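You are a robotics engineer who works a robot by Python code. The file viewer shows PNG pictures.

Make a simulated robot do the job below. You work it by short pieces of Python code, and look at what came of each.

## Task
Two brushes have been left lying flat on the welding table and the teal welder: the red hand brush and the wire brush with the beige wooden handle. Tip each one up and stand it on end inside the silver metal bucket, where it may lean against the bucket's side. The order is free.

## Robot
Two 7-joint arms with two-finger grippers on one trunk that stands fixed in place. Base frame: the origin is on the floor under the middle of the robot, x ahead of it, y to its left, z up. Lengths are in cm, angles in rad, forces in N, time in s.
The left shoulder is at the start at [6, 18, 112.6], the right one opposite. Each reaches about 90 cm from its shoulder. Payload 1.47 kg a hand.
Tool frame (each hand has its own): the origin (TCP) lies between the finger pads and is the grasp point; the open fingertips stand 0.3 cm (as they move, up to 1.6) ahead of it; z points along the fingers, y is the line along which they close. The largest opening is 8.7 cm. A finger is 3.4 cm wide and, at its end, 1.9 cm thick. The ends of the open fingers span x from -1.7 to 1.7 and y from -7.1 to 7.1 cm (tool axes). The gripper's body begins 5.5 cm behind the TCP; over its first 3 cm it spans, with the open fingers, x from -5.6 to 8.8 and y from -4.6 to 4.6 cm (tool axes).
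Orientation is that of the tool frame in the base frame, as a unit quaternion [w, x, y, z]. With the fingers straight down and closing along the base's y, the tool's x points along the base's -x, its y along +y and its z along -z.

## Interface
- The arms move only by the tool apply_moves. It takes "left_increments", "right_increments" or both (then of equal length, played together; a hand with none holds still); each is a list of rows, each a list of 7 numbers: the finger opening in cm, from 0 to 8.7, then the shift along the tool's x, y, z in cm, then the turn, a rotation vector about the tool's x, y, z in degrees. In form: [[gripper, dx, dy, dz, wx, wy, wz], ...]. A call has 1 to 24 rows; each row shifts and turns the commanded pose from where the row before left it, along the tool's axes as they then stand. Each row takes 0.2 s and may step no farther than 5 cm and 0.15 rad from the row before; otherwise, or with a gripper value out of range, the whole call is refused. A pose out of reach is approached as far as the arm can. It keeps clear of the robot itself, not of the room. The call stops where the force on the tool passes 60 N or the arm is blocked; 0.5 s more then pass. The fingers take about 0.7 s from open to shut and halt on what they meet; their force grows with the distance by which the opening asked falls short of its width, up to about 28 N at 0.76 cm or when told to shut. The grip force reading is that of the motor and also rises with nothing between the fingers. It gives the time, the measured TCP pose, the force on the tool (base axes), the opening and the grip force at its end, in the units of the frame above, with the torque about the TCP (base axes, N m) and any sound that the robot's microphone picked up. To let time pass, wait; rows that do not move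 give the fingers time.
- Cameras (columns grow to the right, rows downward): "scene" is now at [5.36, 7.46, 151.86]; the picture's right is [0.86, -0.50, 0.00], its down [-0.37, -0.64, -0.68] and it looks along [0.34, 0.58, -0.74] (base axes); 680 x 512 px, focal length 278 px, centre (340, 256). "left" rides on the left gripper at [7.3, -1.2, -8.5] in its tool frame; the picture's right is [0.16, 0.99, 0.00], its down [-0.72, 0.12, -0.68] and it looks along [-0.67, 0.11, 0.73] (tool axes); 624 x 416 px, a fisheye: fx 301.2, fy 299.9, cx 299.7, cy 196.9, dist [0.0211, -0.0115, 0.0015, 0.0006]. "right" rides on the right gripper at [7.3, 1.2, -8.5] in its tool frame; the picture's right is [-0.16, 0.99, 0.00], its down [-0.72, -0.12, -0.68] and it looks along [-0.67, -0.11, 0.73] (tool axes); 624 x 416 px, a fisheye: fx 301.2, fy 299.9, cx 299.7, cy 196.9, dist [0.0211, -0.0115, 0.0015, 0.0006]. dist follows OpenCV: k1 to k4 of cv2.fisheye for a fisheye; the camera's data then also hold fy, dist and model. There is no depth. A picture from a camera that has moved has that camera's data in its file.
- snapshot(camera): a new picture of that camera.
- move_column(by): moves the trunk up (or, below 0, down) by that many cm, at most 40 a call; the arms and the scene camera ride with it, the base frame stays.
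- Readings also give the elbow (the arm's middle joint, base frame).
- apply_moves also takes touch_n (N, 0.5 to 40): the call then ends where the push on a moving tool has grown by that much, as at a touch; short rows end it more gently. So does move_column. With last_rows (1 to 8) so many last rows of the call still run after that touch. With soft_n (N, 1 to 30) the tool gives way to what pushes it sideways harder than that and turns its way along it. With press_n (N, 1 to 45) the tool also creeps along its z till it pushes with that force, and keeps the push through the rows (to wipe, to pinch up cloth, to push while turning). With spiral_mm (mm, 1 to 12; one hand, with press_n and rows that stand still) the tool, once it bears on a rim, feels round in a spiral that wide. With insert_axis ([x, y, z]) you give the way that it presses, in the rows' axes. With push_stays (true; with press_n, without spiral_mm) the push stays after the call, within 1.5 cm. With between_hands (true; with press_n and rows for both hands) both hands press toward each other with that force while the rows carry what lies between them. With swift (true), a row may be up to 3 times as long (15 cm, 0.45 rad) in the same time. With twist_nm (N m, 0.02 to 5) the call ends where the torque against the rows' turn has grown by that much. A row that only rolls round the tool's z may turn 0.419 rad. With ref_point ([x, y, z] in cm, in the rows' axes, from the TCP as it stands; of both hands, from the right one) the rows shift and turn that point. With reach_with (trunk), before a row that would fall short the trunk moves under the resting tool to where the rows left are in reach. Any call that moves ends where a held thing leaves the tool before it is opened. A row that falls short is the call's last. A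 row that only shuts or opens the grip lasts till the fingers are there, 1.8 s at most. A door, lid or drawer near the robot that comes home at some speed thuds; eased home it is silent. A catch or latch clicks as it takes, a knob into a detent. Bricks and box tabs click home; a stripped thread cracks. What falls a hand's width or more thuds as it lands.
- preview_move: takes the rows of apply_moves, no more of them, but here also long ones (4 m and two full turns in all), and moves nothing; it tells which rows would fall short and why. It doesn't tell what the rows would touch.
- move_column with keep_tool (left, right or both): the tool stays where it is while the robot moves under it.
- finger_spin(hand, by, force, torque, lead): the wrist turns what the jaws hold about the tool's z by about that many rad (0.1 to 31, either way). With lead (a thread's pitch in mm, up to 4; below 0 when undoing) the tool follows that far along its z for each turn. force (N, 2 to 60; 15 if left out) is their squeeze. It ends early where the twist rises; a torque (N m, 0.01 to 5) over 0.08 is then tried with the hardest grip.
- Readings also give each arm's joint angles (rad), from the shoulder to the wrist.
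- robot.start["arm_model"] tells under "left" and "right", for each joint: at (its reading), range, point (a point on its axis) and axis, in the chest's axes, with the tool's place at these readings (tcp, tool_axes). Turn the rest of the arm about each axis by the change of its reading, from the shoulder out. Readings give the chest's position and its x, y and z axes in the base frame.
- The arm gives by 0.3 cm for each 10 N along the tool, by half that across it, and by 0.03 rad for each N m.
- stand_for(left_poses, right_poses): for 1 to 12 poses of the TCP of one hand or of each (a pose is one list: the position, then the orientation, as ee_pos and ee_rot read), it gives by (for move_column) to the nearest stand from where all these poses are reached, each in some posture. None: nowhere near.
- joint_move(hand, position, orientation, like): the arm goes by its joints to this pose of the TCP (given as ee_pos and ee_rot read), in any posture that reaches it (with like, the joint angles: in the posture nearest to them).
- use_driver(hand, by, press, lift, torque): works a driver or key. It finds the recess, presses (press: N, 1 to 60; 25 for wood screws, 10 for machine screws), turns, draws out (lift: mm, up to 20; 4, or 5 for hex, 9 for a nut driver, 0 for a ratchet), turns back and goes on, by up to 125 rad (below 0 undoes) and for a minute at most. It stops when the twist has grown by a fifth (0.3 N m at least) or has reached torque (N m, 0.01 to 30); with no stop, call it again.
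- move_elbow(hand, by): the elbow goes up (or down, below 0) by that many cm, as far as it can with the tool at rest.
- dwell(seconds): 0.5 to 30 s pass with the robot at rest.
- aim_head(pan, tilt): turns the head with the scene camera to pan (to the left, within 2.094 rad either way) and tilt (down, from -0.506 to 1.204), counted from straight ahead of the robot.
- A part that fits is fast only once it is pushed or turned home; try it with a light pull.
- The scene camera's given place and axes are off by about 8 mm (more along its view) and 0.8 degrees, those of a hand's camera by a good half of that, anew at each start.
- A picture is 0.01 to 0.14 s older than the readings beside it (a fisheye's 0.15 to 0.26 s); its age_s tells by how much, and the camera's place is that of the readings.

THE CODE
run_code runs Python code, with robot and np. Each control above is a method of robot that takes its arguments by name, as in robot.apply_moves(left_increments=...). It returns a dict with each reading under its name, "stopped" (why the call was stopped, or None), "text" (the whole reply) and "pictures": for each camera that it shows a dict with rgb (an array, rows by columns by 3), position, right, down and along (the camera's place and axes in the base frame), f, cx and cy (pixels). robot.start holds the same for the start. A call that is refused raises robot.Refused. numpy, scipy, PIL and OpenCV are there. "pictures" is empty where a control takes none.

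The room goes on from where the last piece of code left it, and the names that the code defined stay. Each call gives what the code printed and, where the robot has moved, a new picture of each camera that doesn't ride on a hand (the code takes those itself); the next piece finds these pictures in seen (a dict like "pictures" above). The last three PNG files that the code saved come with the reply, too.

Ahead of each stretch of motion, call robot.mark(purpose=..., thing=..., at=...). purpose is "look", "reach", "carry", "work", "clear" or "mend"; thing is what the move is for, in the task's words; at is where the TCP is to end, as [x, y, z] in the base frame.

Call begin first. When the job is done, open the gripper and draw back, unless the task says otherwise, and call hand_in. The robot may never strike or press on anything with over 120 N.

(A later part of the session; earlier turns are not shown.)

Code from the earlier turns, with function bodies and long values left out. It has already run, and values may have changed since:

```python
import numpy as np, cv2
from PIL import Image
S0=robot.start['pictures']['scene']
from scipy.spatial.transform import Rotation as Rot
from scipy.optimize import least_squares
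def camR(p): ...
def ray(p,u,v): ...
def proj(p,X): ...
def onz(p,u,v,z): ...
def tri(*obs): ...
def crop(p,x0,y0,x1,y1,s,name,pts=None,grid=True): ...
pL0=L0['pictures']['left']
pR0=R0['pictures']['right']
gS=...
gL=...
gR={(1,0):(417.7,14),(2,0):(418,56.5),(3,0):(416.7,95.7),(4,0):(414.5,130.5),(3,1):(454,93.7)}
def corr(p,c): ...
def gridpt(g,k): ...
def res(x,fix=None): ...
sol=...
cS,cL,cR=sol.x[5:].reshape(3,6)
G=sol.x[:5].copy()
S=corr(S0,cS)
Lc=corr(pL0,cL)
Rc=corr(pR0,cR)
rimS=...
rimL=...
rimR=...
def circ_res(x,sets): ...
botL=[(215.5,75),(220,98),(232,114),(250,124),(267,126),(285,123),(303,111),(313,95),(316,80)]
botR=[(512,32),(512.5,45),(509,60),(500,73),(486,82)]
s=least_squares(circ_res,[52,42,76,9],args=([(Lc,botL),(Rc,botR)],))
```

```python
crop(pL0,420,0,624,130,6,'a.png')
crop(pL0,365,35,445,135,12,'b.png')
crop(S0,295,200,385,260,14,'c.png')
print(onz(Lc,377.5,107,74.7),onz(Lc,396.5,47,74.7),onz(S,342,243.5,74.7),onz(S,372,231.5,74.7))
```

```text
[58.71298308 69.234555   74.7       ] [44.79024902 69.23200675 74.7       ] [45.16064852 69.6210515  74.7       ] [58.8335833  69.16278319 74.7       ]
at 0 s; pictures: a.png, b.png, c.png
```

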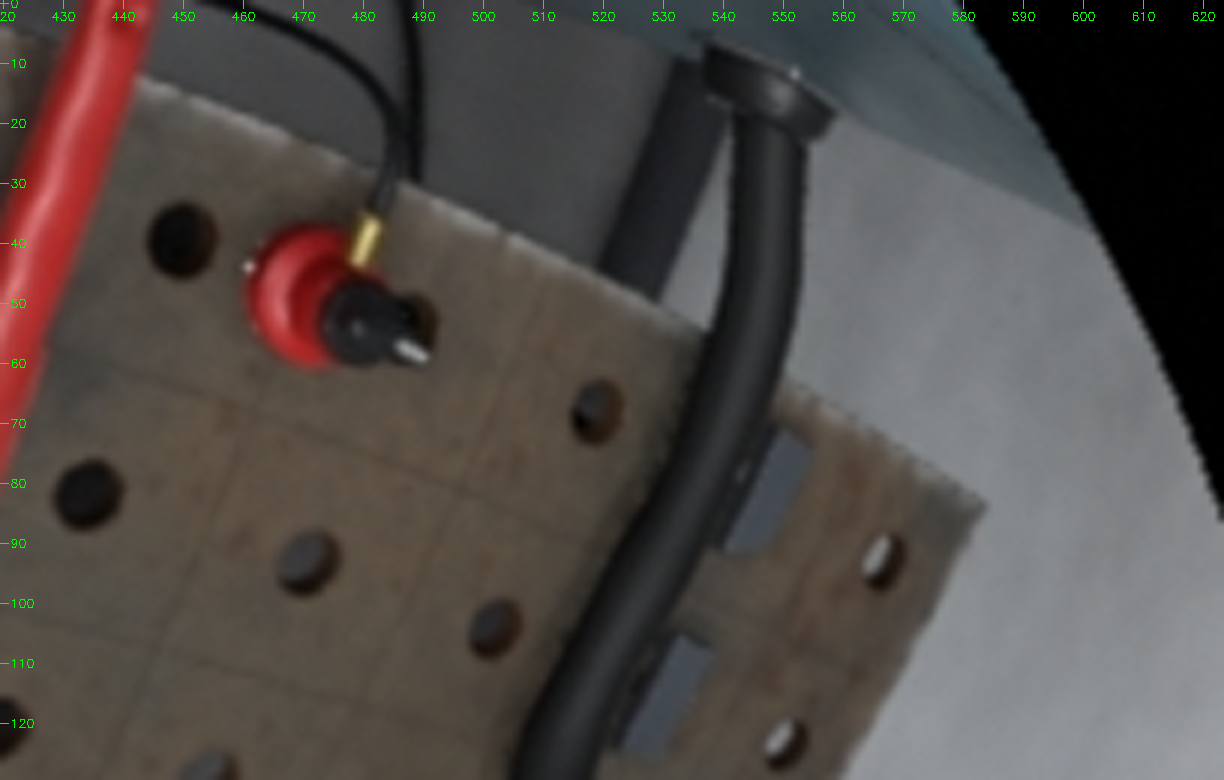

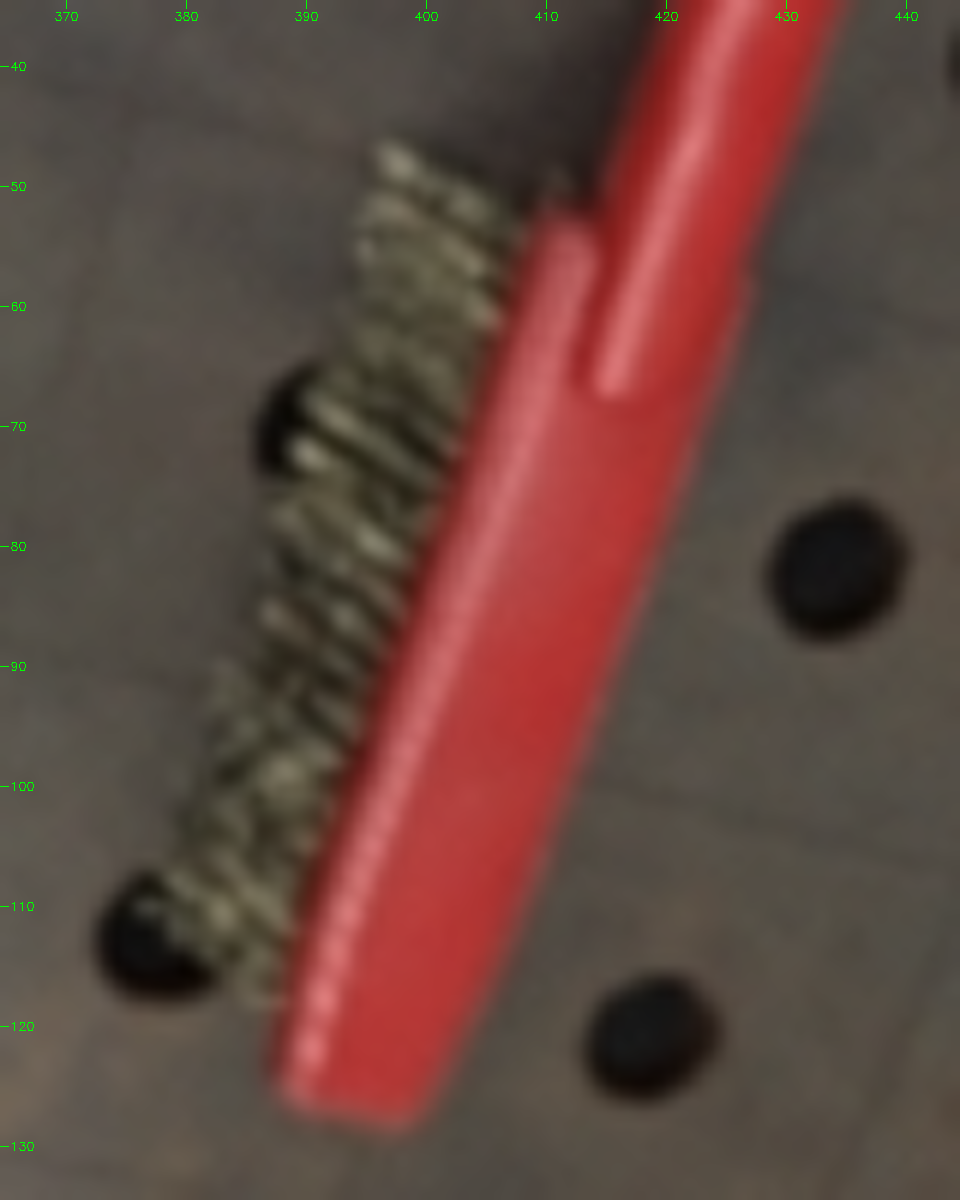

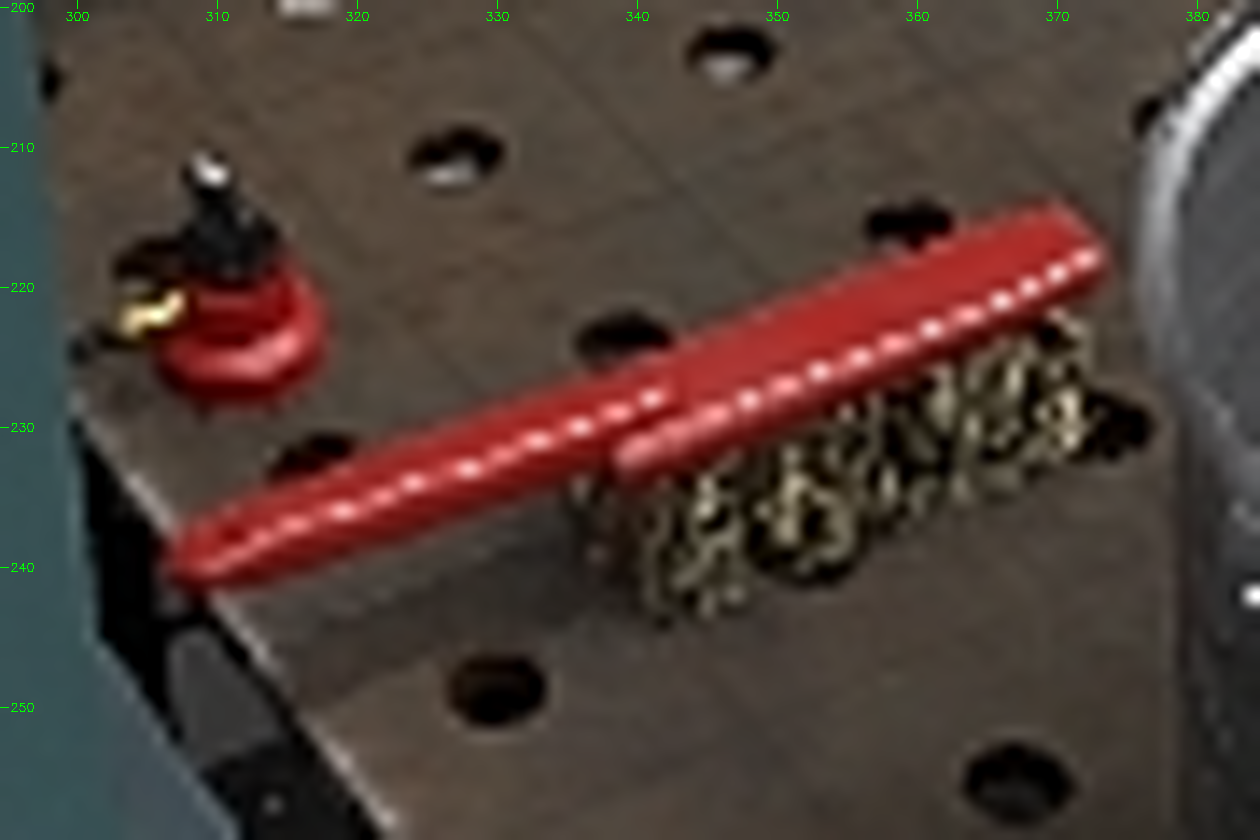

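```python
robot.mark(purpose="look",thing="wire brush on the teal welder",at=[41.4,49.3,124.5])
r=robot.aim_head(pan=1.75,tilt=0.85)
print(r['text'])
S1raw=robot.snapshot(camera='scene')['pictures']['scene']
print({a:b for a,b in S1raw.items() if a!='rgb'})
S1=corr(S1raw,cS)
Image.fromarray(S1['rgb']).resize((1360,1024),Image.LANCZOS).save('a.png')
```

```text
clock: 1.5
left_ee_pos: [41.37, 49.29, 124.54]
left_ee_rot: [0.0, 0.0, 1.0, 0.0]
left_wrist_force: [-0.5, 0.8, -0.9]
left_ft_torque: [0.0, -0.03, -0.04]
left_gripper_width: 8.67
left_grip_force: 0.1
left_joint angles: [0.48, 0.075, -0.007, 1.487, -0.311, 1.417, -0.464]
left_elbow: [11.76, 33.21, 145.4]
right_ee_pos: [46.12, 5.06, 131.01]
right_ee_rot: [0.0, 0.0, 1.0, 0.0]
right_wrist_force: [-0.4, 0.0, 0.8]
right_ft_torque: [0.0, 0.02, -0.02]
right_gripper_width: 8.71
right_grip_force: 0.0
right_joint angles: [-0.717, 0.454, -0.012, 1.333, -0.258, 1.587, 0.731]
right_elbow: [20.79, -16.9, 146.29]
trunk travel left (down, up): [-12.5, 10.5]
chest position: [3.05, -0.06, 112.59]
chest axes: [[1.0, 0.0, 0.0], [0.0, 1.0, 0.0], [0.0, 0.0, 1.0]]
head pan, tilt: [1.751, 0.85]
{'position': array([ -0.52,   8.37, 151.67]), 'right': array([0.9838, 0.1792, 0.    ]), 'down': array([ 0.1346, -0.7387, -0.6605]), 'along': array([-0.1184,  0.6498, -0.7508]), 'f': 277.9, 'cx': 340.0, 'cy': 256.0, 'age_s': 0.035}
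at 1 s; pictures: scene, a.png
```

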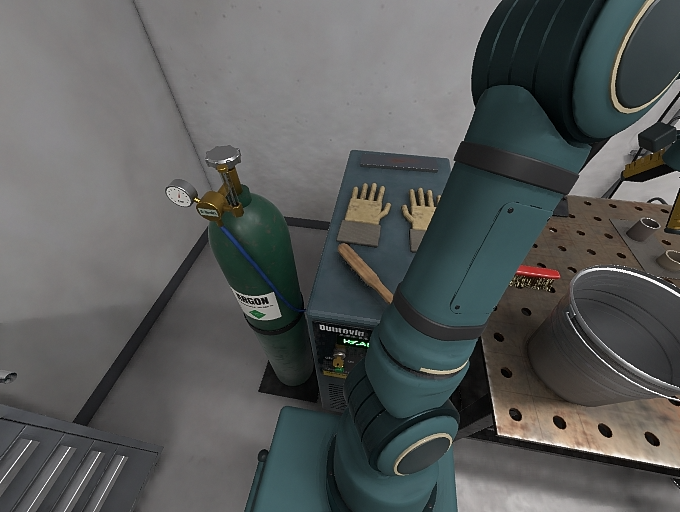

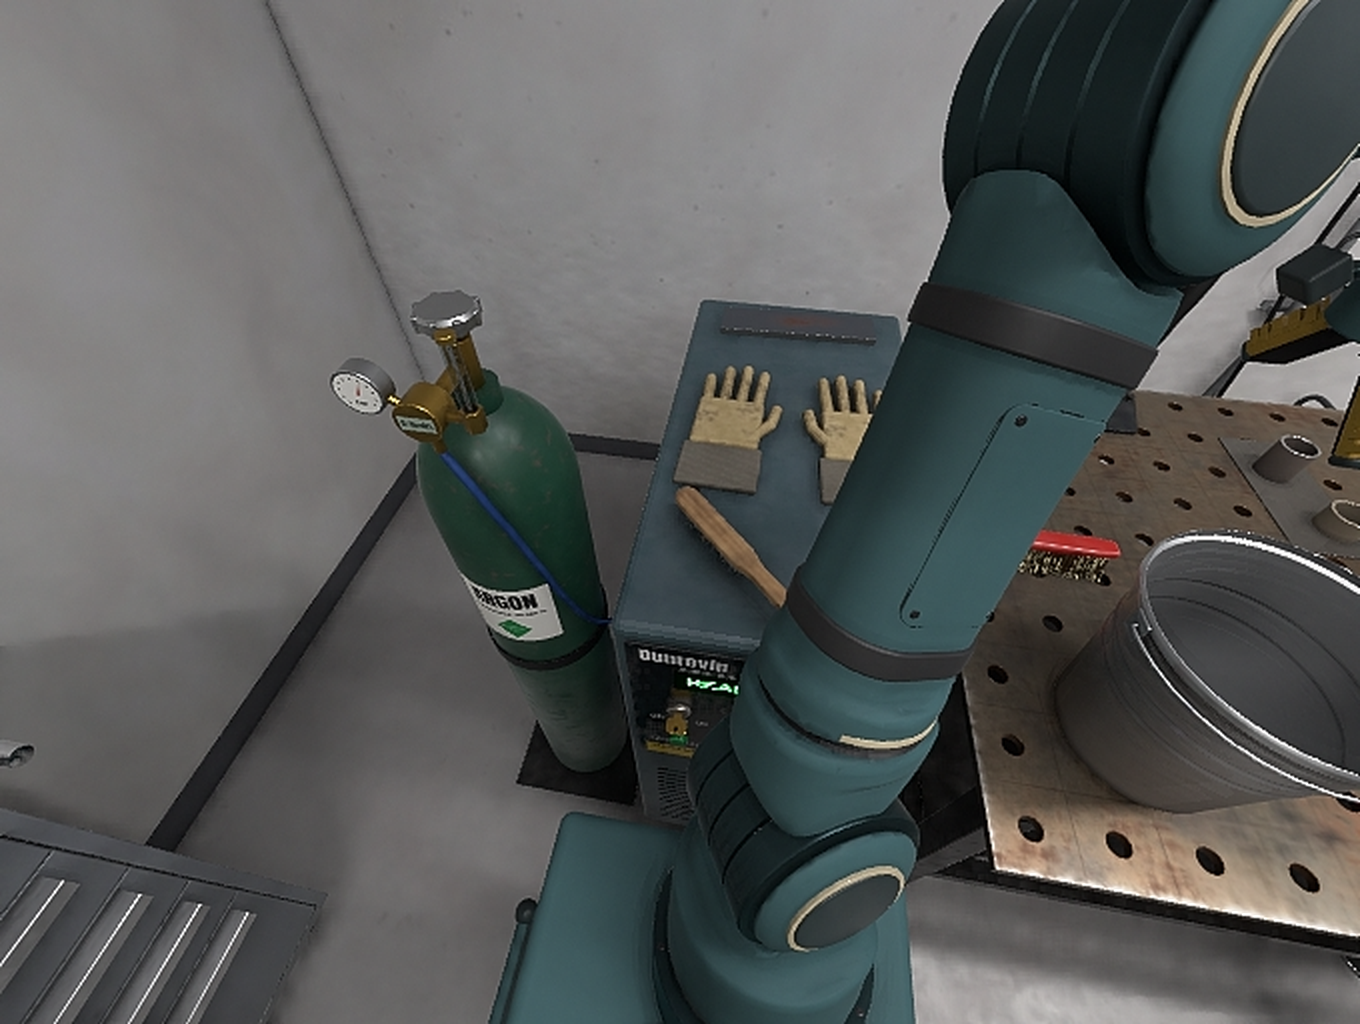

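```python
crop(S1,295,140,455,330,7,'a.png')
crop(S1,470,190,680,460,5,'b.png')
for k in gS:
    print(k,proj(S1,gridpt(G,k))[0].round(1),end='; ')
# homography search over plane height for the welder top
def warp(p,z,x0,x1,y0,y1,s=10):
    xs,ys=np.meshgrid(np.arange(x0,x1,1/s),np.arange(y1,y0,-1/s))
    uv=proj(p,np.c_[xs.ravel(),ys.ravel(),np.full(xs.size,z)]).astype(np.float32)
    return cv2.remap(p['rgb'],uv[:,0].reshape(xs.shape),uv[:,1].reshape(xs.shape),cv2.INTER_CUBIC)
print()
for z in range(66,94,2):
    a=warp(S,z,-20,-3,68,125,5).astype(float).mean(2); b=warp(S1,z,-20,-3,68,125,5).astype(float).mean(2)
    print(z,np.corrcoef(a.ravel(),b.ravel())[0,1].round(3),np.round(cv2.phaseCorrelate(a,b,cv2.createHanningWindow(a.shape[::-1],cv2.CV_64F))[0],1))
```

```text
(0, 0) [514.1 413.3]; (0, 1) [505.2 371.5]; (0, 2) [497.8 336.2]; (0, 3) [491.4 306.2]; (0, 4) [485.9 280.3]; (1, 0) [557.9 421.1]; (2, 0) [603.1 429.2]; (3, 0) [649.8 437.4]; (4, 0) [697.9 446. ]; (1, 3) [525.2 311. ]; (1, 5) [510.4 261.3]; (2, 5) [540.4 265.1]; (1, 6) [504.4 241.1]; (2, 6) [532.4 244.4]; (3, 6) [561.  247.7]; (4, 6) [590.1 251.2]; (5, 6) [619.9 254.7]; (1, 7) [499.1 223.1]; (2, 7) [525.4 226.1]; (3, 7) [552.3 229.1]; (4, 7) [579.6 232.1]; (5, 7) [607.5 235.3]; 
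66 0.541 [19.1  4.1]
68 0.501 [18.   3.8]
70 0.445 [16.9  3.6]
72 0.399 [15.8  3.3]
74 0.386 [14.5  3.3]
76 0.374 [13.4  2.9]
78 0.377 [12.2  2.7]
80 0.409 [11.   2.5]
82 0.448 [9.8 2.2]
84 0.506 [8.6 2. ]
86 0.576 [7.5 1.8]
88 0.675 [6.3 1.5]
90 0.768 [5.1 1.3]
92 0.838 [3.9 1.1]
at 1 s; pictures: a.png, b.png
```

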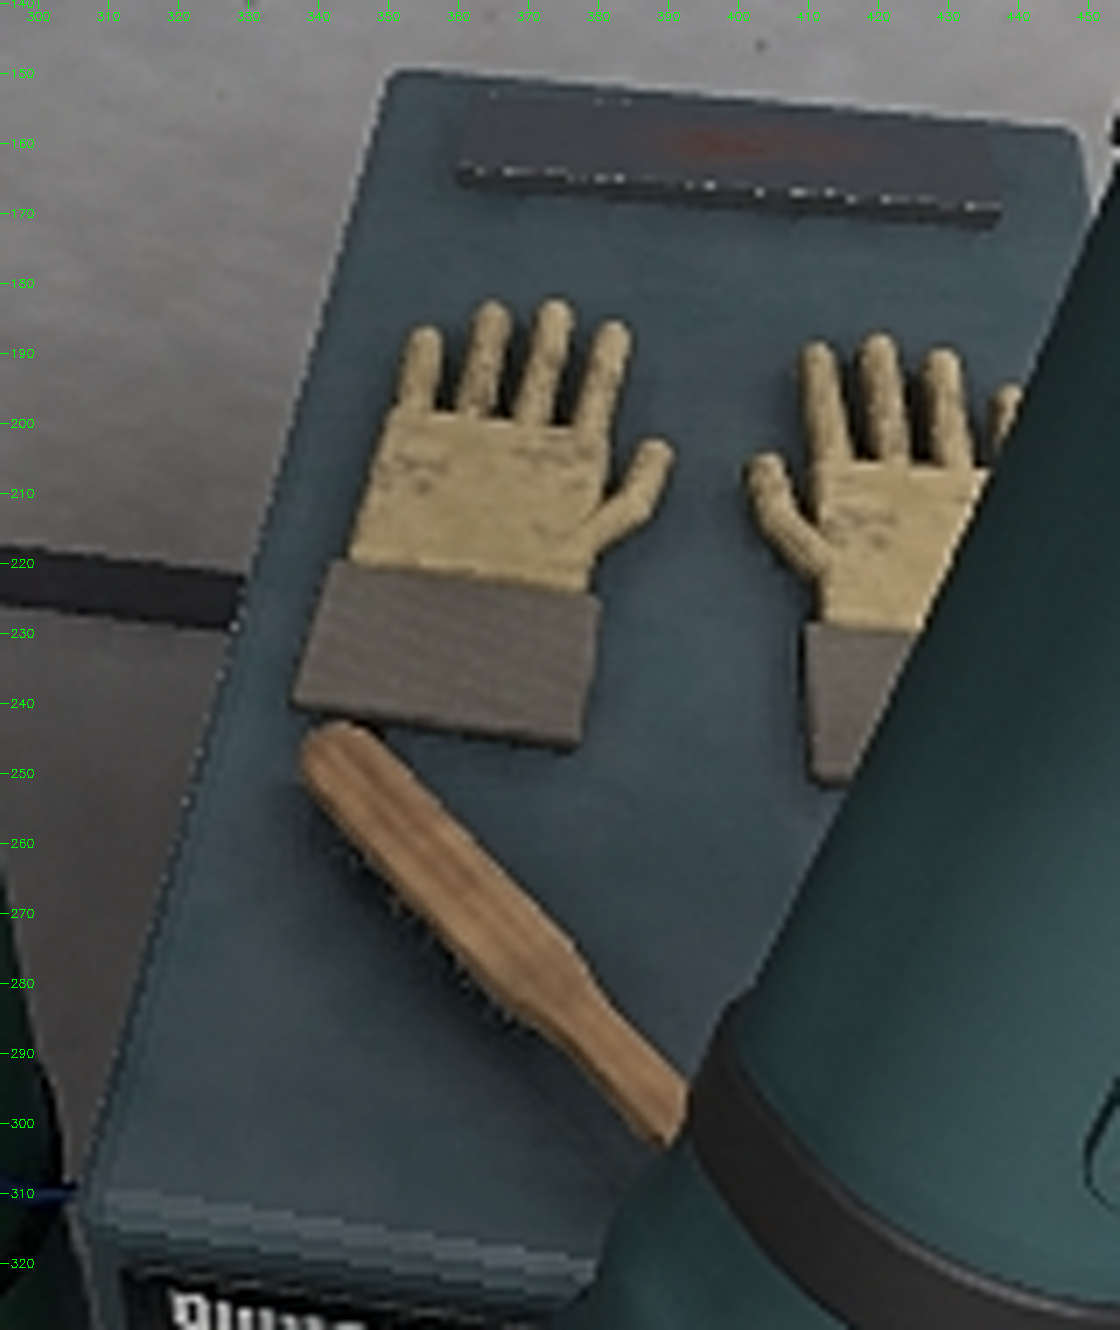

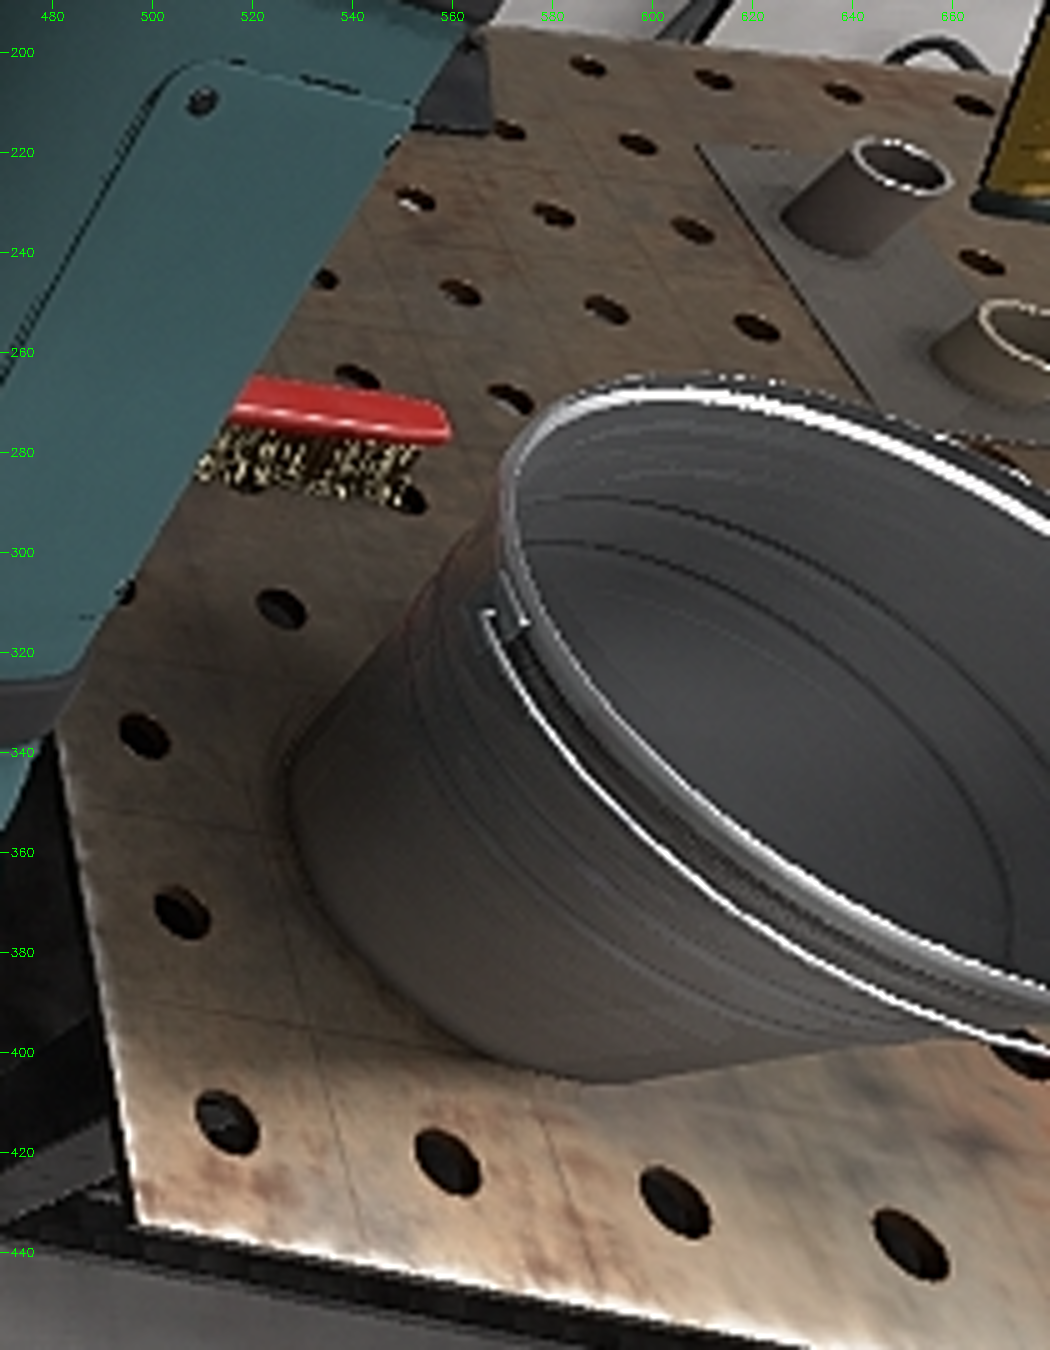

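```python
gS1={(0,0):(515,414),(0,1):(506,372),(0,2):(498.3,336.7),(1,0):(559,422),(2,0):(604.5,430),(3,0):(651.7,438.3),(1,3):(525.7,311.3),(3,6):(561.5,248),(4,6):(590.7,251.5),(5,6):(620.7,255),(3,7):(552.5,229.3),(4,7):(580.3,232.5),(5,7):(608,235.5),(5,8):(597,218.3),(5,9):(587,202.7)}
def res2(x):
    g=x[:5]; r=[]
    for i,(ps,sp,sr) in enumerate(((((S0,gS),(S1raw,gS1)),np.array([.6,.6,1.0]),.011),(((pL0,gL),),np.array([.4,.4,.5]),.006),(((pR0,gR),),np.array([.4,.4,.5]),.006))):
        c=x[5+6*i:11+6*i]
        for p,gg in ps:
            q=corr(p,c)
            for k,v in gg.items(): r+=list((proj(q,gridpt(g,k))[0]-v)/0.3)
        r+=list(c[:3]/sp)+list(c[3:]/sr)
    r.append((g[4]-10)/0.001)
    return np.array(r)
sol2=least_squares(res2,sol.x); print(sol2.cost,sol2.x[:5].round(3)); print(sol2.x[5:].reshape(3,6).round(4))
cS,cL,cR=sol2.x[5:].reshape(3,6); G=sol2.x[:5].copy()
S=corr(S0,cS); S1=corr(S1raw,cS); Lc=corr(pL0,cL); Rc=corr(pR0,cR)
for z in range(86,106,2):
    k=(152-z)/72
    box=(5-25*k,5-8*k,8+63*k,8+110*k)
    a=warp(S,z,*box,8).astype(float).mean(2); b=warp(S1,z,*box,8).astype(float).mean(2)
    print(z,np.corrcoef(a.ravel(),b.ravel())[0,1].round(3),np.round(cv2.phaseCorrelate(a,b,cv2.createHanningWindow(a.shape[::-1],cv2.CV_64F))[0],1))
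for a,b in (((135.3,192.5),(350,150)),((180.3,214.5),(373.8,182.3)),((167,292),(336.3,240)),((172,386),(306.5,314)),((163,267.5),(342,219.7)),((209,252.5),(380.3,224.5))):
    print(tri((S,*a),(S1,*b)))
```

```text
18.578673544462845 [40.127 29.88  74.647  0.    10.   ]
[[ 8.2970e-01  7.4490e-01  1.0853e+00 -1.7300e-02  1.4800e-02  7.4000e-03]
 [ 2.8090e-01  1.4830e-01 -1.5180e-01 -1.5000e-03  3.0000e-04 -1.8000e-03]
 [ 9.7900e-02  1.0120e-01 -2.5150e-01 -2.4000e-03  1.8000e-03  3.0000e-04]]
86 0.41 [11.5  0.5]
88 0.468 [9.2 0.9]
90 0.556 [7.6 0.7]
92 0.662 [5.5 0. ]
94 0.78 [ 3.7 -0.1]
96 0.894 [ 1.9 -0.3]
98 0.944 [ 0.2 -0.9]
100 0.878 [-1.5 -1.1]
102 0.737 [-3.3 -1.7]
104 0.57 [-5.1 -2.2]
(array([-12.49, 111.66,  93.34]), array([0.1, 0.1]))
(array([-1.21, 88.46, 95.44]), array([0.1, 0.1]))
(array([-8.5 , 57.48, 98.3 ]), array([0.04, 0.04]))
(array([-10.78,  35.19,  99.06]), array([0.06, 0.06]))
(array([-8.47, 66.71, 97.17]), array([0.03, 0.03]))
(array([ 2.38, 67.9 , 95.7 ]), array([0.17, 0.17]))
at 1 s; pictures: none, as the robot has not moved
```

```python
AM=robot.start['arm_model']['left']
CH=np.array(robot.start['chest position'],float)
def fk(q,ch=None):
    ch=CH if ch is None else ch
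    R=np.eye(3);t=np.zeros(3);pts=[]
    for i in range(7):
        a=np.array(AM['axis'][i]);a=a/np.linalg.norm(a);p=np.array(AM['point'][i])
        pts.append(R@p+t+ch)
        Ri=Rot.from_rotvec(a*(q[i]-AM['at'][i])).as_matrix()
        t=R@(p-Ri@p)+t;R=R@Ri
    return R@np.array(AM['tcp'])+t+ch,R@np.array(AM['tool_axes']).T,np.array(pts)
LO,HI=np.array(AM['range']).T
def ik(P,R,q0,ch=None,w=0.02):
    def f(q):
        p,r,_=fk(q,ch); return np.r_[p-P,30*Rot.from_matrix(r.T@R).as_rotvec(),w*(q-q0)]
    s=least_squares(f,np.clip(q0,LO+.03,HI-.03),bounds=(LO+.02,HI-.02))
    return s.x,np.linalg.norm(s.fun[:6])
def q2R(q): return Rot.from_quat([q[1],q[2],q[3],q[0]]).as_matrix()
def R2q(R): q=Rot.from_matrix(R).as_quat(); return [q[3],q[0],q[1],q[2]]
def toolR(b,n,al,flip=False):
    b=np.array(b,float);n=np.array(n,float);a=np.radians(al)
    z=b*np.cos(a)-n*np.sin(a); x=-(b*np.sin(a)+n*np.cos(a))
    if flip:x=-x
    return np.array([x,np.cross(z,x),z]).T
def lean(phi,th):
    e=np.array([np.cos(np.radians(phi)),np.sin(np.radians(phi)),0]);t=np.radians(th);Z=np.array([0,0,1.])
    return -(e*np.sin(t)+Z*np.cos(t)), -(e*np.cos(t)-Z*np.sin(t)), e
q0=np.array(robot.start['left_joint angles'])
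for z in (95,97,99):
    print(z,[onz(S,*q,z).round(1)[:2] for q in ((135.5,192),(172,385),(339,299),(301,245))],onz(S1,448.5,158.5,z).round(1))
    print('  wire',[onz(S1,*q,z+4).round(1)[:2] for q in ((340,244),(373,279),(391.5,298.5))])
print('cyl valve',onz(S1,223,153,120),onz(S1,223,153,130),'cyl base',onz(S1,290,365,0))
for al in (65,70,75):
    R=toolR([1,0,0],[0,0,1],al); q,e=ik(np.array([39,72.1,81]),R,q0); print('grasp',al,q.round(2),round(e,2),fk(q)[2][[3,5]].round(1).tolist())
C=np.array([57.1,44.85,75.4])
for phi in (90,120,150,180,210,240,270,300,330,0,30,60):
    b,n,e_=lean(phi,15); P=C+e_*5-b*21
    q,e=ik(P,toolR(b,n,70),q0); print('place',phi,P.round(1),q.round(2),round(e,2),fk(q)[2][[3,5]].round(1).tolist())
```

```text
95 [array([-11.8, 108.7]), array([-12.1,  37.6]), array([24.8, 37.8]), array([24.8, 58.3])] [ 25.  109.2  95. ]
  wire [array([-7.2, 55.7]), array([ 1.9, 46.3]), array([ 6.3, 41.8])]
97 [array([-11.2, 105. ]), array([-11.4,  36.6]), array([24.1, 36.7]), array([24.1, 56.4])] [ 24.1 105.6  97. ]
  wire [array([-6.9, 53.8]), array([ 1.9, 44.8]), array([ 6.1, 40.5])]
99 [array([-10.5, 101.4]), array([-10.8,  35.5]), array([23.4, 35.6]), array([23.5, 54.6])] [ 23.2 102.   99. ]
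  wire [array([-6.6, 52. ]), array([ 1.8, 43.4]), array([ 5.8, 39.2])]
cyl valve [-32.40346337  57.77490945 120.        ] [-21.6432447   41.60359759 130.        ] cyl base [-33.48450817  55.2766477    0.        ]
grasp 65 [ 1.39  0.93  0.43  1.24 -0.11  0.53 -1.21] 0.0 [[13.2, 53.0, 120.0], [30.9, 72.1, 98.4]]
grasp 70 [ 1.3   0.92  0.32  1.22 -0.13  0.58 -1.14] 0.0 [[15.4, 52.4, 120.6], [32.4, 72.1, 99.1]]
grasp 75 [ 1.23  0.91  0.23  1.18 -0.16  0.64 -1.06] 0.0 [[17.3, 51.7, 120.8], [34.0, 72.1, 99.6]]
place 90 [57.1 55.3 95.7] [ 0.27  0.82 -0.21  1.53 -1.56  0.99 -0.83] 0.0 [[33.8, 33.6, 130.5], [57.1, 39.5, 106.7]]
place 120 [51.9 53.9 95.7] [ 0.27  0.88 -0.23  1.4  -1.18  1.3  -0.75] 0.0 [[35.1, 33.2, 128.8], [59.8, 40.2, 106.7]]
place 150 [48.1 50.1 95.7] [ 0.3   0.93 -0.2   1.26 -0.85  1.6  -0.56] 0.0 [[35.8, 33.9, 126.7], [61.7, 42.2, 106.7]]
place 180 [46.7 44.8 95.7] [ 0.36  0.96 -0.17  1.16 -0.49  1.81 -0.25] 0.0 [[35.8, 35.2, 125.1], [62.4, 44.9, 106.7]]
place 210 [48.1 39.6 95.7] [ 0.43  0.96 -0.13  1.12 -0.11  1.86  0.14] 0.0 [[35.0, 36.8, 124.5], [61.7, 47.5, 106.7]]
place 240 [51.9 35.8 95.7] [ 0.49  0.93 -0.07  1.17  0.24  1.7   0.53] 0.0 [[33.5, 38.6, 125.1], [59.8, 49.5, 106.7]]
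place 270 [57.1 34.4 95.7] [ 0.56  0.87 -0.01  1.28  0.52  1.38  0.8 ] 0.0 [[31.7, 40.0, 126.5], [57.1, 50.2, 106.7]]
place 300 [62.3 35.8 95.7] [0.6  0.8  0.03 1.42 0.8  0.99 0.95] 0.0 [[29.9, 40.8, 128.3], [54.4, 49.5, 106.7]]
place 330 [66.1 39.6 95.7] [0.64 0.75 0.11 1.55 1.17 0.56 0.93] 0.0 [[28.4, 41.4, 129.6], [52.5, 47.5, 106.7]]
place 0 [67.5 44.8 95.7] [ 0.4   0.73 -0.19  1.64  2.15  0.4   0.47] 0.0 [[30.6, 36.9, 131.9], [51.8, 44.8, 106.7]]
place 30 [66.1 50.1 95.7] [ 0.71  0.75  0.31  1.66 -2.57  0.52 -0.96] 0.0 [[27.5, 42.2, 129.5], [52.5, 42.2, 106.7]]
place 60 [62.3 53.9 95.7] [ 0.4   0.76 -0.07  1.63 -2.06  0.73 -0.84] 0.0 [[31.5, 36.4, 131.3], [54.4, 40.2, 106.7]]
at 1 s; pictures: none, as the robot has not moved
```

```python
from scipy.spatial.transform import Slerp
def state():
    return ST
def upd(r):
    global ST
    ST=r; return r
upd(r)
def cur(): return np.array(ST['left_ee_pos'],float),q2R(ST['left_ee_rot'])
def rows_from(poses,grips,start=None):
    p,R=cur() if start is None else start
    rows=[]
    for (P,Rn),g in zip(poses,grips):
        d=R.T@(P-p); w=np.degrees(Rot.from_matrix(R.T@Rn).as_rotvec())
        rows.append([float(g)]+[float(v) for v in d]+[float(v) for v in w]); p,R=P,Rn
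    return rows
def chk(rows):
    a=np.array(rows); return len(rows),np.linalg.norm(a[:,1:4],axis=1).max().round(2),np.radians(np.linalg.norm(a[:,4:],axis=1).max()).round(3)
def sim(poses,q,ch=None,verbose=True):
    for P,R in poses:
        q,e=ik(P,R,q,ch)
        if verbose: print(P.round(1),q.round(2),round(e,2),'elbow',fk(q,ch)[2][3].round(0),'wrist',fk(q,ch)[2][5].round(0))
    return q
bw=np.array([0.70,-0.715,0]);bw/=np.linalg.norm(bw)
for al,flip in ((55,False),(65,False),(60,True)):
    Rg=toolR(bw,[0,0,1],al,flip); Pg=np.array([-3.5,50.4,100.5])
    p0,R0_=cur(); sl=Slerp([0,1],Rot.from_matrix([R0_,Rg]))
    poses=[(p0+(Pg+[0,0,8]-p0)*t,sl(t).as_matrix()) for t in np.linspace(0,1,9)[1:]]+[(Pg,Rg)]
    print(al,flip); sim(poses,q0)
    print(robot.preview_move(left_increments=rows_from(poses,[6]*len(poses)))['text'])
```

```text
55 False
[ 35.8  49.4 122.5] [ 0.53 -0.07 -0.09  1.7  -0.23  1.28 -0.68] 0.0 elbow [  7.  31. 147.] wrist [ 34.  50. 142.]
[ 30.2  49.6 120.5] [ 0.55 -0.19 -0.2   1.87 -0.15  1.18 -0.93] 0.0 elbow [  3.  29. 147.] wrist [ 28.  51. 140.]
[ 24.5  49.7 118.5] [ 0.55 -0.29 -0.35  1.99 -0.09  1.13 -1.2 ] 0.0 elbow [ -1.  28. 147.] wrist [ 21.  52. 137.]
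[ 18.9  49.8 116.5] [ 0.53 -0.36 -0.54  2.06 -0.05  1.12 -1.48] 0.0 elbow [ -3.  27. 147.] wrist [ 14.  53. 135.]
[ 13.3  50.  114.5] [ 0.48 -0.42 -0.75  2.1  -0.03  1.14 -1.75] 0.0 elbow [ -6.  27. 146.] wrist [  7.  54. 132.]
[  7.7  50.1 112.5] [ 0.39 -0.46 -1.    2.09 -0.05  1.2  -1.99] 0.0 elbow [ -8.  27. 145.] wrist [  1.  56. 130.]
[  2.1  50.3 110.5] [ 0.26 -0.54 -1.24  2.04 -0.13  1.28 -2.18] 0.0 elbow [-12.  28. 143.] wrist [ -5.  57. 127.]
[ -3.5  50.4 108.5] [ 0.14 -0.65 -1.43  1.95 -0.23  1.39 -2.32] 0.0 elbow [-16.  29. 140.] wrist [-11.  58. 124.]
[ -3.5  50.4 100.5] [-0.05 -0.75 -1.63  2.   -0.35  1.22 -2.29] 0.0 elbow [-19.  32. 136.] wrist [-11.  58. 116.]
every row is in reach
65 False
[ 35.8  49.4 122.5] [ 0.53 -0.07 -0.08  1.7  -0.25  1.29 -0.67] 0.0 elbow [  7.  31. 147.] wrist [ 35.  50. 142.]
[ 30.2  49.6 120.5] [ 0.55 -0.19 -0.18  1.86 -0.2   1.2  -0.9 ] 0.0 elbow [  3.  29. 147.] wrist [ 28.  51. 140.]
[ 24.5  49.7 118.5] [ 0.56 -0.29 -0.31  1.99 -0.16  1.14 -1.15] 0.0 elbow [ -0.  28. 147.] wrist [ 22.  51. 137.]
[ 18.9  49.8 116.5] [ 0.55 -0.36 -0.48  2.07 -0.14  1.11 -1.4 ] 0.0 elbow [ -3.  27. 147.] wrist [ 15.  52. 135.]
[ 13.3  50.  114.5] [ 0.52 -0.43 -0.66  2.12 -0.14  1.11 -1.65] 0.0 elbow [ -6.  26. 146.] wrist [  9.  53. 133.]
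[  7.7  50.1 112.5] [ 0.46 -0.48 -0.88  2.13 -0.16  1.14 -1.9 ] 0.0 elbow [ -8.  26. 145.] wrist [  3.  54. 131.]
[  2.1  50.3 110.5] [ 0.36 -0.54 -1.1   2.1  -0.22  1.19 -2.1 ] 0.0 elbow [-11.  26. 144.] wrist [ -3.  55. 128.]
[ -3.5  50.4 108.5] [ 0.25 -0.62 -1.3   2.03 -0.32  1.26 -2.27] 0.0 elbow [-15.  27. 141.] wrist [ -9.  56. 126.]
[ -3.5  50.4 100.5] [ 0.04 -0.68 -1.55  2.09 -0.44  1.08 -2.23] 0.0 elbow [-17.  30. 138.] wrist [ -9.  56. 118.]
every row is in reach
60 True
[ 35.8  49.4 122.5] [ 0.54 -0.02 -0.07  1.64 -0.24  1.39 -0.29] 0.0 elbow [  8.  32. 146.] wrist [ 36.  51. 142.]
[ 30.2  49.6 120.5] [ 0.61 -0.1  -0.14  1.76 -0.17  1.37 -0.15] 0.0 elbow [  6.  31. 147.] wrist [ 31.  53. 140.]
[ 24.5  49.7 118.5] [ 0.69 -0.17 -0.22  1.87 -0.1   1.34 -0.04] 0.0 elbow [  4.  30. 147.] wrist [ 24.  54. 137.]
[ 18.9  49.8 116.5] [ 0.79 -0.21 -0.32  1.96 -0.04  1.32  0.05] 0.0 elbow [  2.  28. 147.] wrist [ 18.  56. 135.]
[ 13.3  50.  114.5] [ 0.88 -0.22 -0.43  2.01  0.03  1.31  0.11] 0.0 elbow [  2.  28. 148.] wrist [ 11.  57. 132.]
[  7.7  50.1 112.5] [ 0.98 -0.19 -0.57  2.04  0.1   1.3   0.14] 0.0 elbow [  2.  28. 147.] wrist [  4.  57. 130.]
[  2.1  50.3 110.5] [ 1.09 -0.11 -0.71  2.03  0.19  1.31  0.14] 0.0 elbow [  3.  31. 147.] wrist [ -3.  58. 128.]
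[ -3.5  50.4 108.5] [ 1.22  0.03 -0.83  1.99  0.33  1.35  0.12] 0.0 elbow [  5.  34. 145.] wrist [-10.  57. 125.]
[ -3.5  50.4 100.5] [ 1.31  0.23 -0.78  2.05  0.49  1.2  -0.06] 0.0 elbow [  6.  41. 141.] wrist [-10.  57. 117.]
every row is in reach
at 1 s; pictures: scene
```

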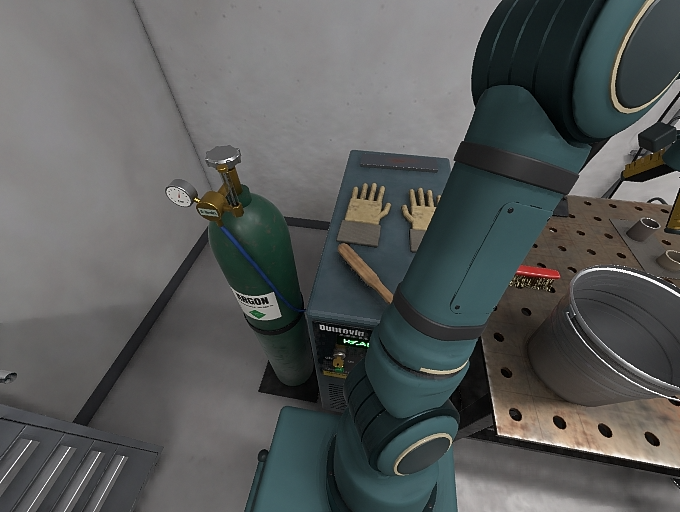

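```python
def prof(n,a=0.25):
    # trapezoid speed profile, n steps
    t=(np.arange(n)+.5)/n; v=np.minimum(1,np.minimum(t,1-t)/a+0.15); s=np.cumsum(v); return s/s[-1]
def line(P1,R1,n,start=None,a=0.25):
    p0,R0_=cur() if start is None else start
    sl=Slerp([0,1],Rot.from_matrix([R0_,R1]))
    return [(p0+(np.array(P1)-p0)*t,sl(min(t,1)).as_matrix()) for t in prof(n,a)]
def go(poses,grips,start=None,**k):
    if np.isscalar(grips): grips=[grips]*len(poses)
    rows=rows_from(poses,grips,start); print('rows',chk(rows))
    r=upd(robot.apply_moves(left_increments=rows,**k))
    print('stopped',r['stopped']); print('\n'.join(l for l in r['text'].split('\n') if not l.startswith(('right','chest axes','head'))))
    return r
def snap(n):
    p=robot.snapshot(camera=n)['pictures'][n]
    return p,corr(p,{'scene':cS,'left':cL,'right':cR}[n])
def big(p,name,s=2): Image.fromarray(p['rgb']).resize((p['rgb'].shape[1]*s,p['rgb'].shape[0]*s),Image.LANCZOS).save(name)
P1=np.array([-5,52,113.]); R1=toolR(bw,[0,0,1],85)
robot.mark(purpose="reach",thing="wire brush",at=P1.tolist())
r=go(line(P1,R1,14),7.5)
L1raw,L1=snap('left'); S2raw,S2=snap('scene')
big(L1,'a.png'); crop(S2,280,130,500,370,5,'b.png')
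```

```text
rows (14, np.float64(4.17), np.float64(0.07))
stopped None
clock: 4.6
left_ee_pos: [-5.28, 52.06, 112.85]
left_ee_rot: [0.043, 0.387, 0.921, -0.016]
left_wrist_force: [0.6, 0.0, -0.9]
left_ft_torque: [-0.02, 0.01, 0.0]
left_gripper_width: 7.55
left_grip_force: 2.1
left_joint angles: [0.517, -0.616, -0.984, 2.073, -0.508, 1.164, -2.149]
left_elbow: [-12.42, 22.4, 143.94]
left joints allow a turn about the tool's z of: [1.571, -5.934]
trunk travel left (down, up): [-12.5, 10.5]
chest position: [3.05, -0.06, 112.55]
at 5 s; pictures: scene, a.png, b.png
```

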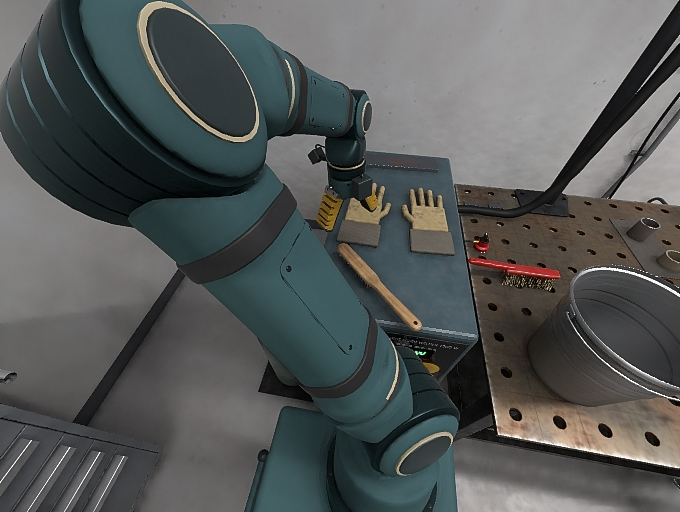

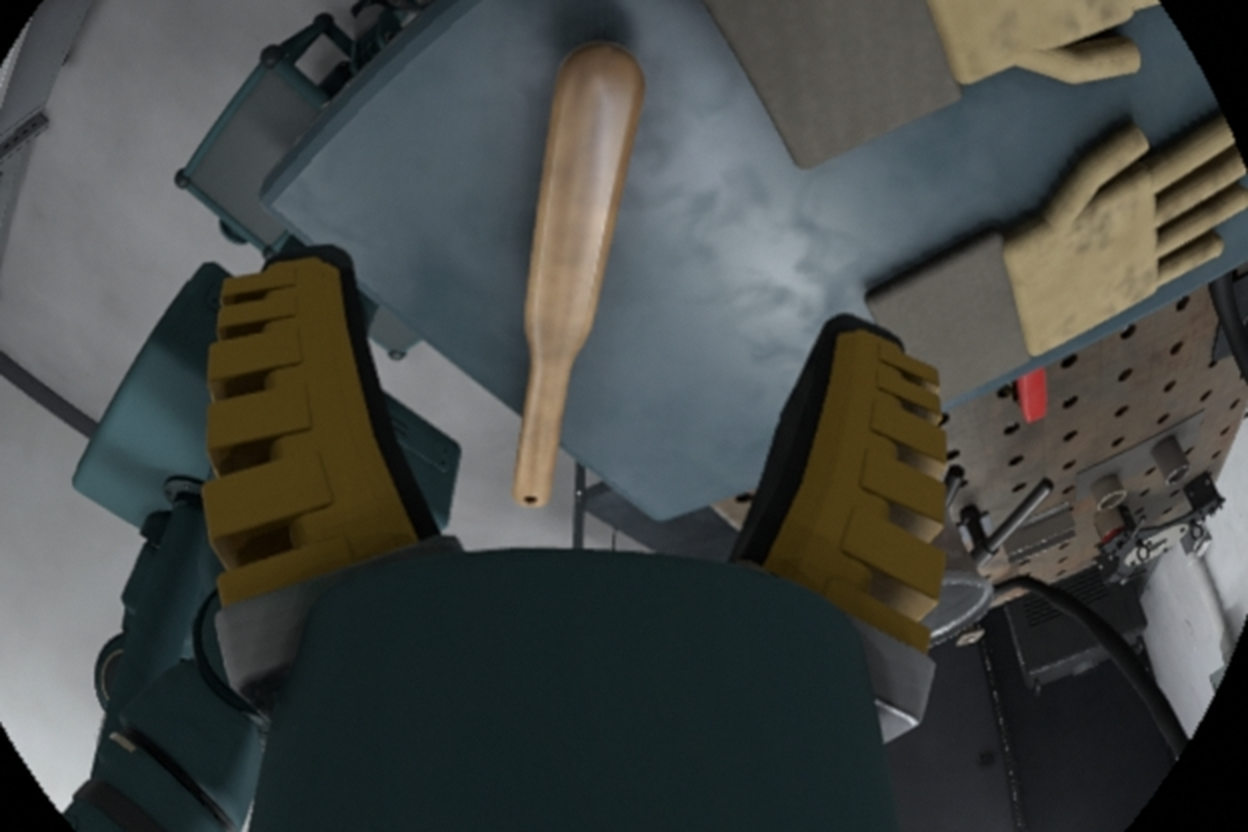

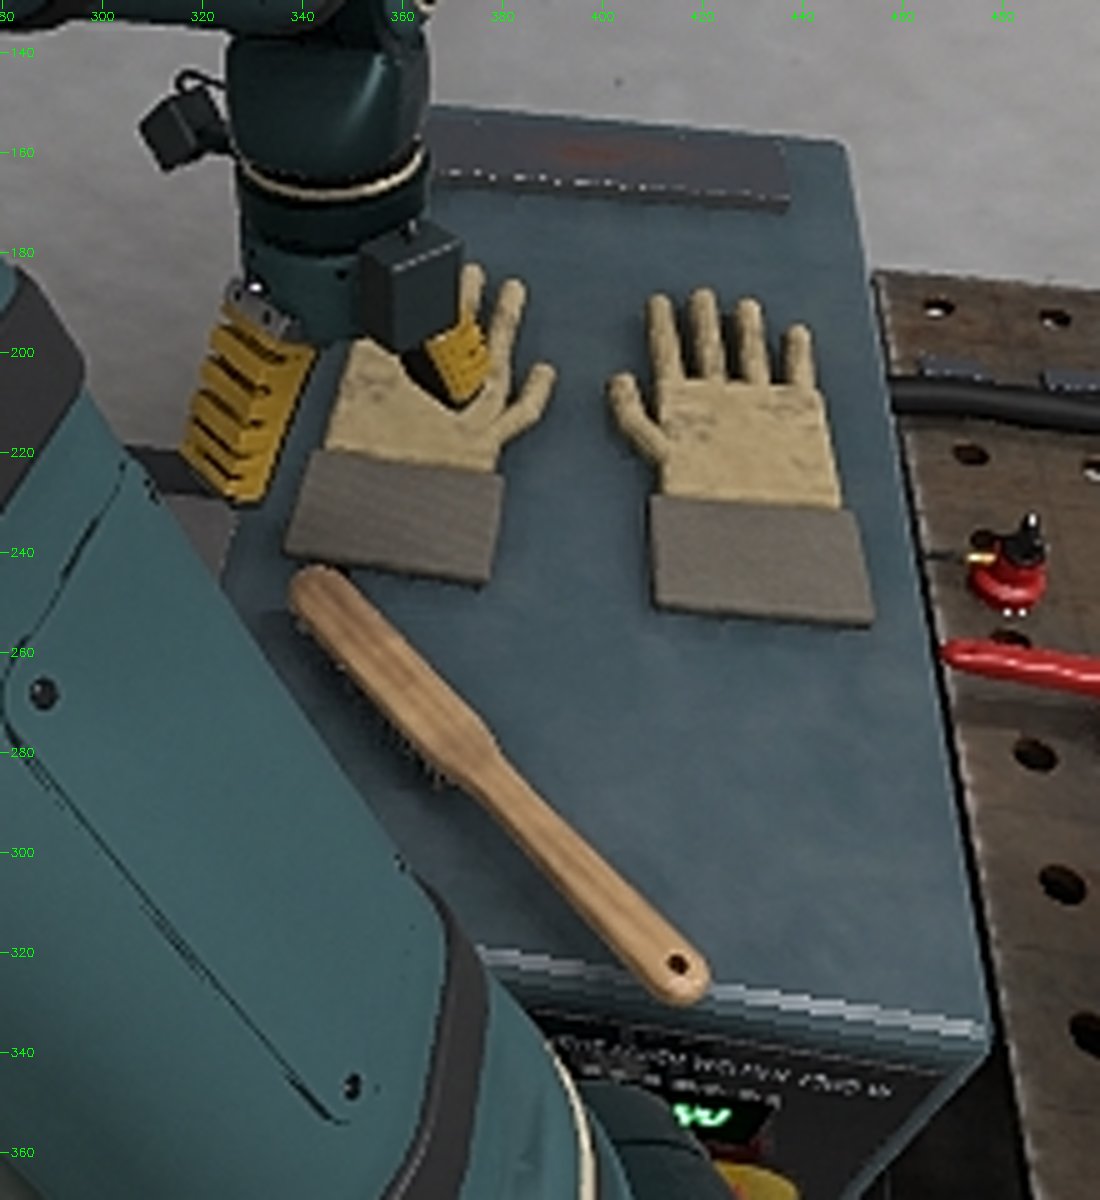

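```python
crop(L1,220,0,380,270,5,'a.png')
crop(S2,325,230,435,340,10,'b.png')
print('hole',tri((S2,415,322),(L1,265,249.3)))
print('cuff R corner',tri((S2,376.7,245.5),(L1,402,83)))
print('cuff2 corner',tri((S2,410.3,250.5),(L1,433,149)))
print('cuff2 top corner',tri((S2,409.5,228.5),(L1,501,117)))
print('welder front right',tri((S2,477.5,336),(L1,330,260)))
print('welder front left',tri((S1,306.5,314),(L1,130,99)))
print('red tip',tri((S2,559.5,275.5),(L1,512,210.5)))
```

```text
hole (array([ 10.57,  35.45, 101.85]), array([0.05, 0.05]))
cuff R corner (array([ 1.96, 57.32, 98.38]), array([0.03, 0.03]))
cuff2 corner (array([10.39, 57.1 , 98.35]), array([0.04, 0.04]))
cuff2 top corner (array([10.13, 64.84, 98.61]), array([0.09, 0.09]))
welder front right (array([23.74, 36.69, 97.61]), array([0.16, 0.16]))
welder front left (array([-11.35,  36.18,  96.98]), array([0.12, 0.12]))
red tip (array([59.42, 70.36, 80.73]), array([0.38, 0.38]))
at 5 s; pictures: a.png, b.png
```

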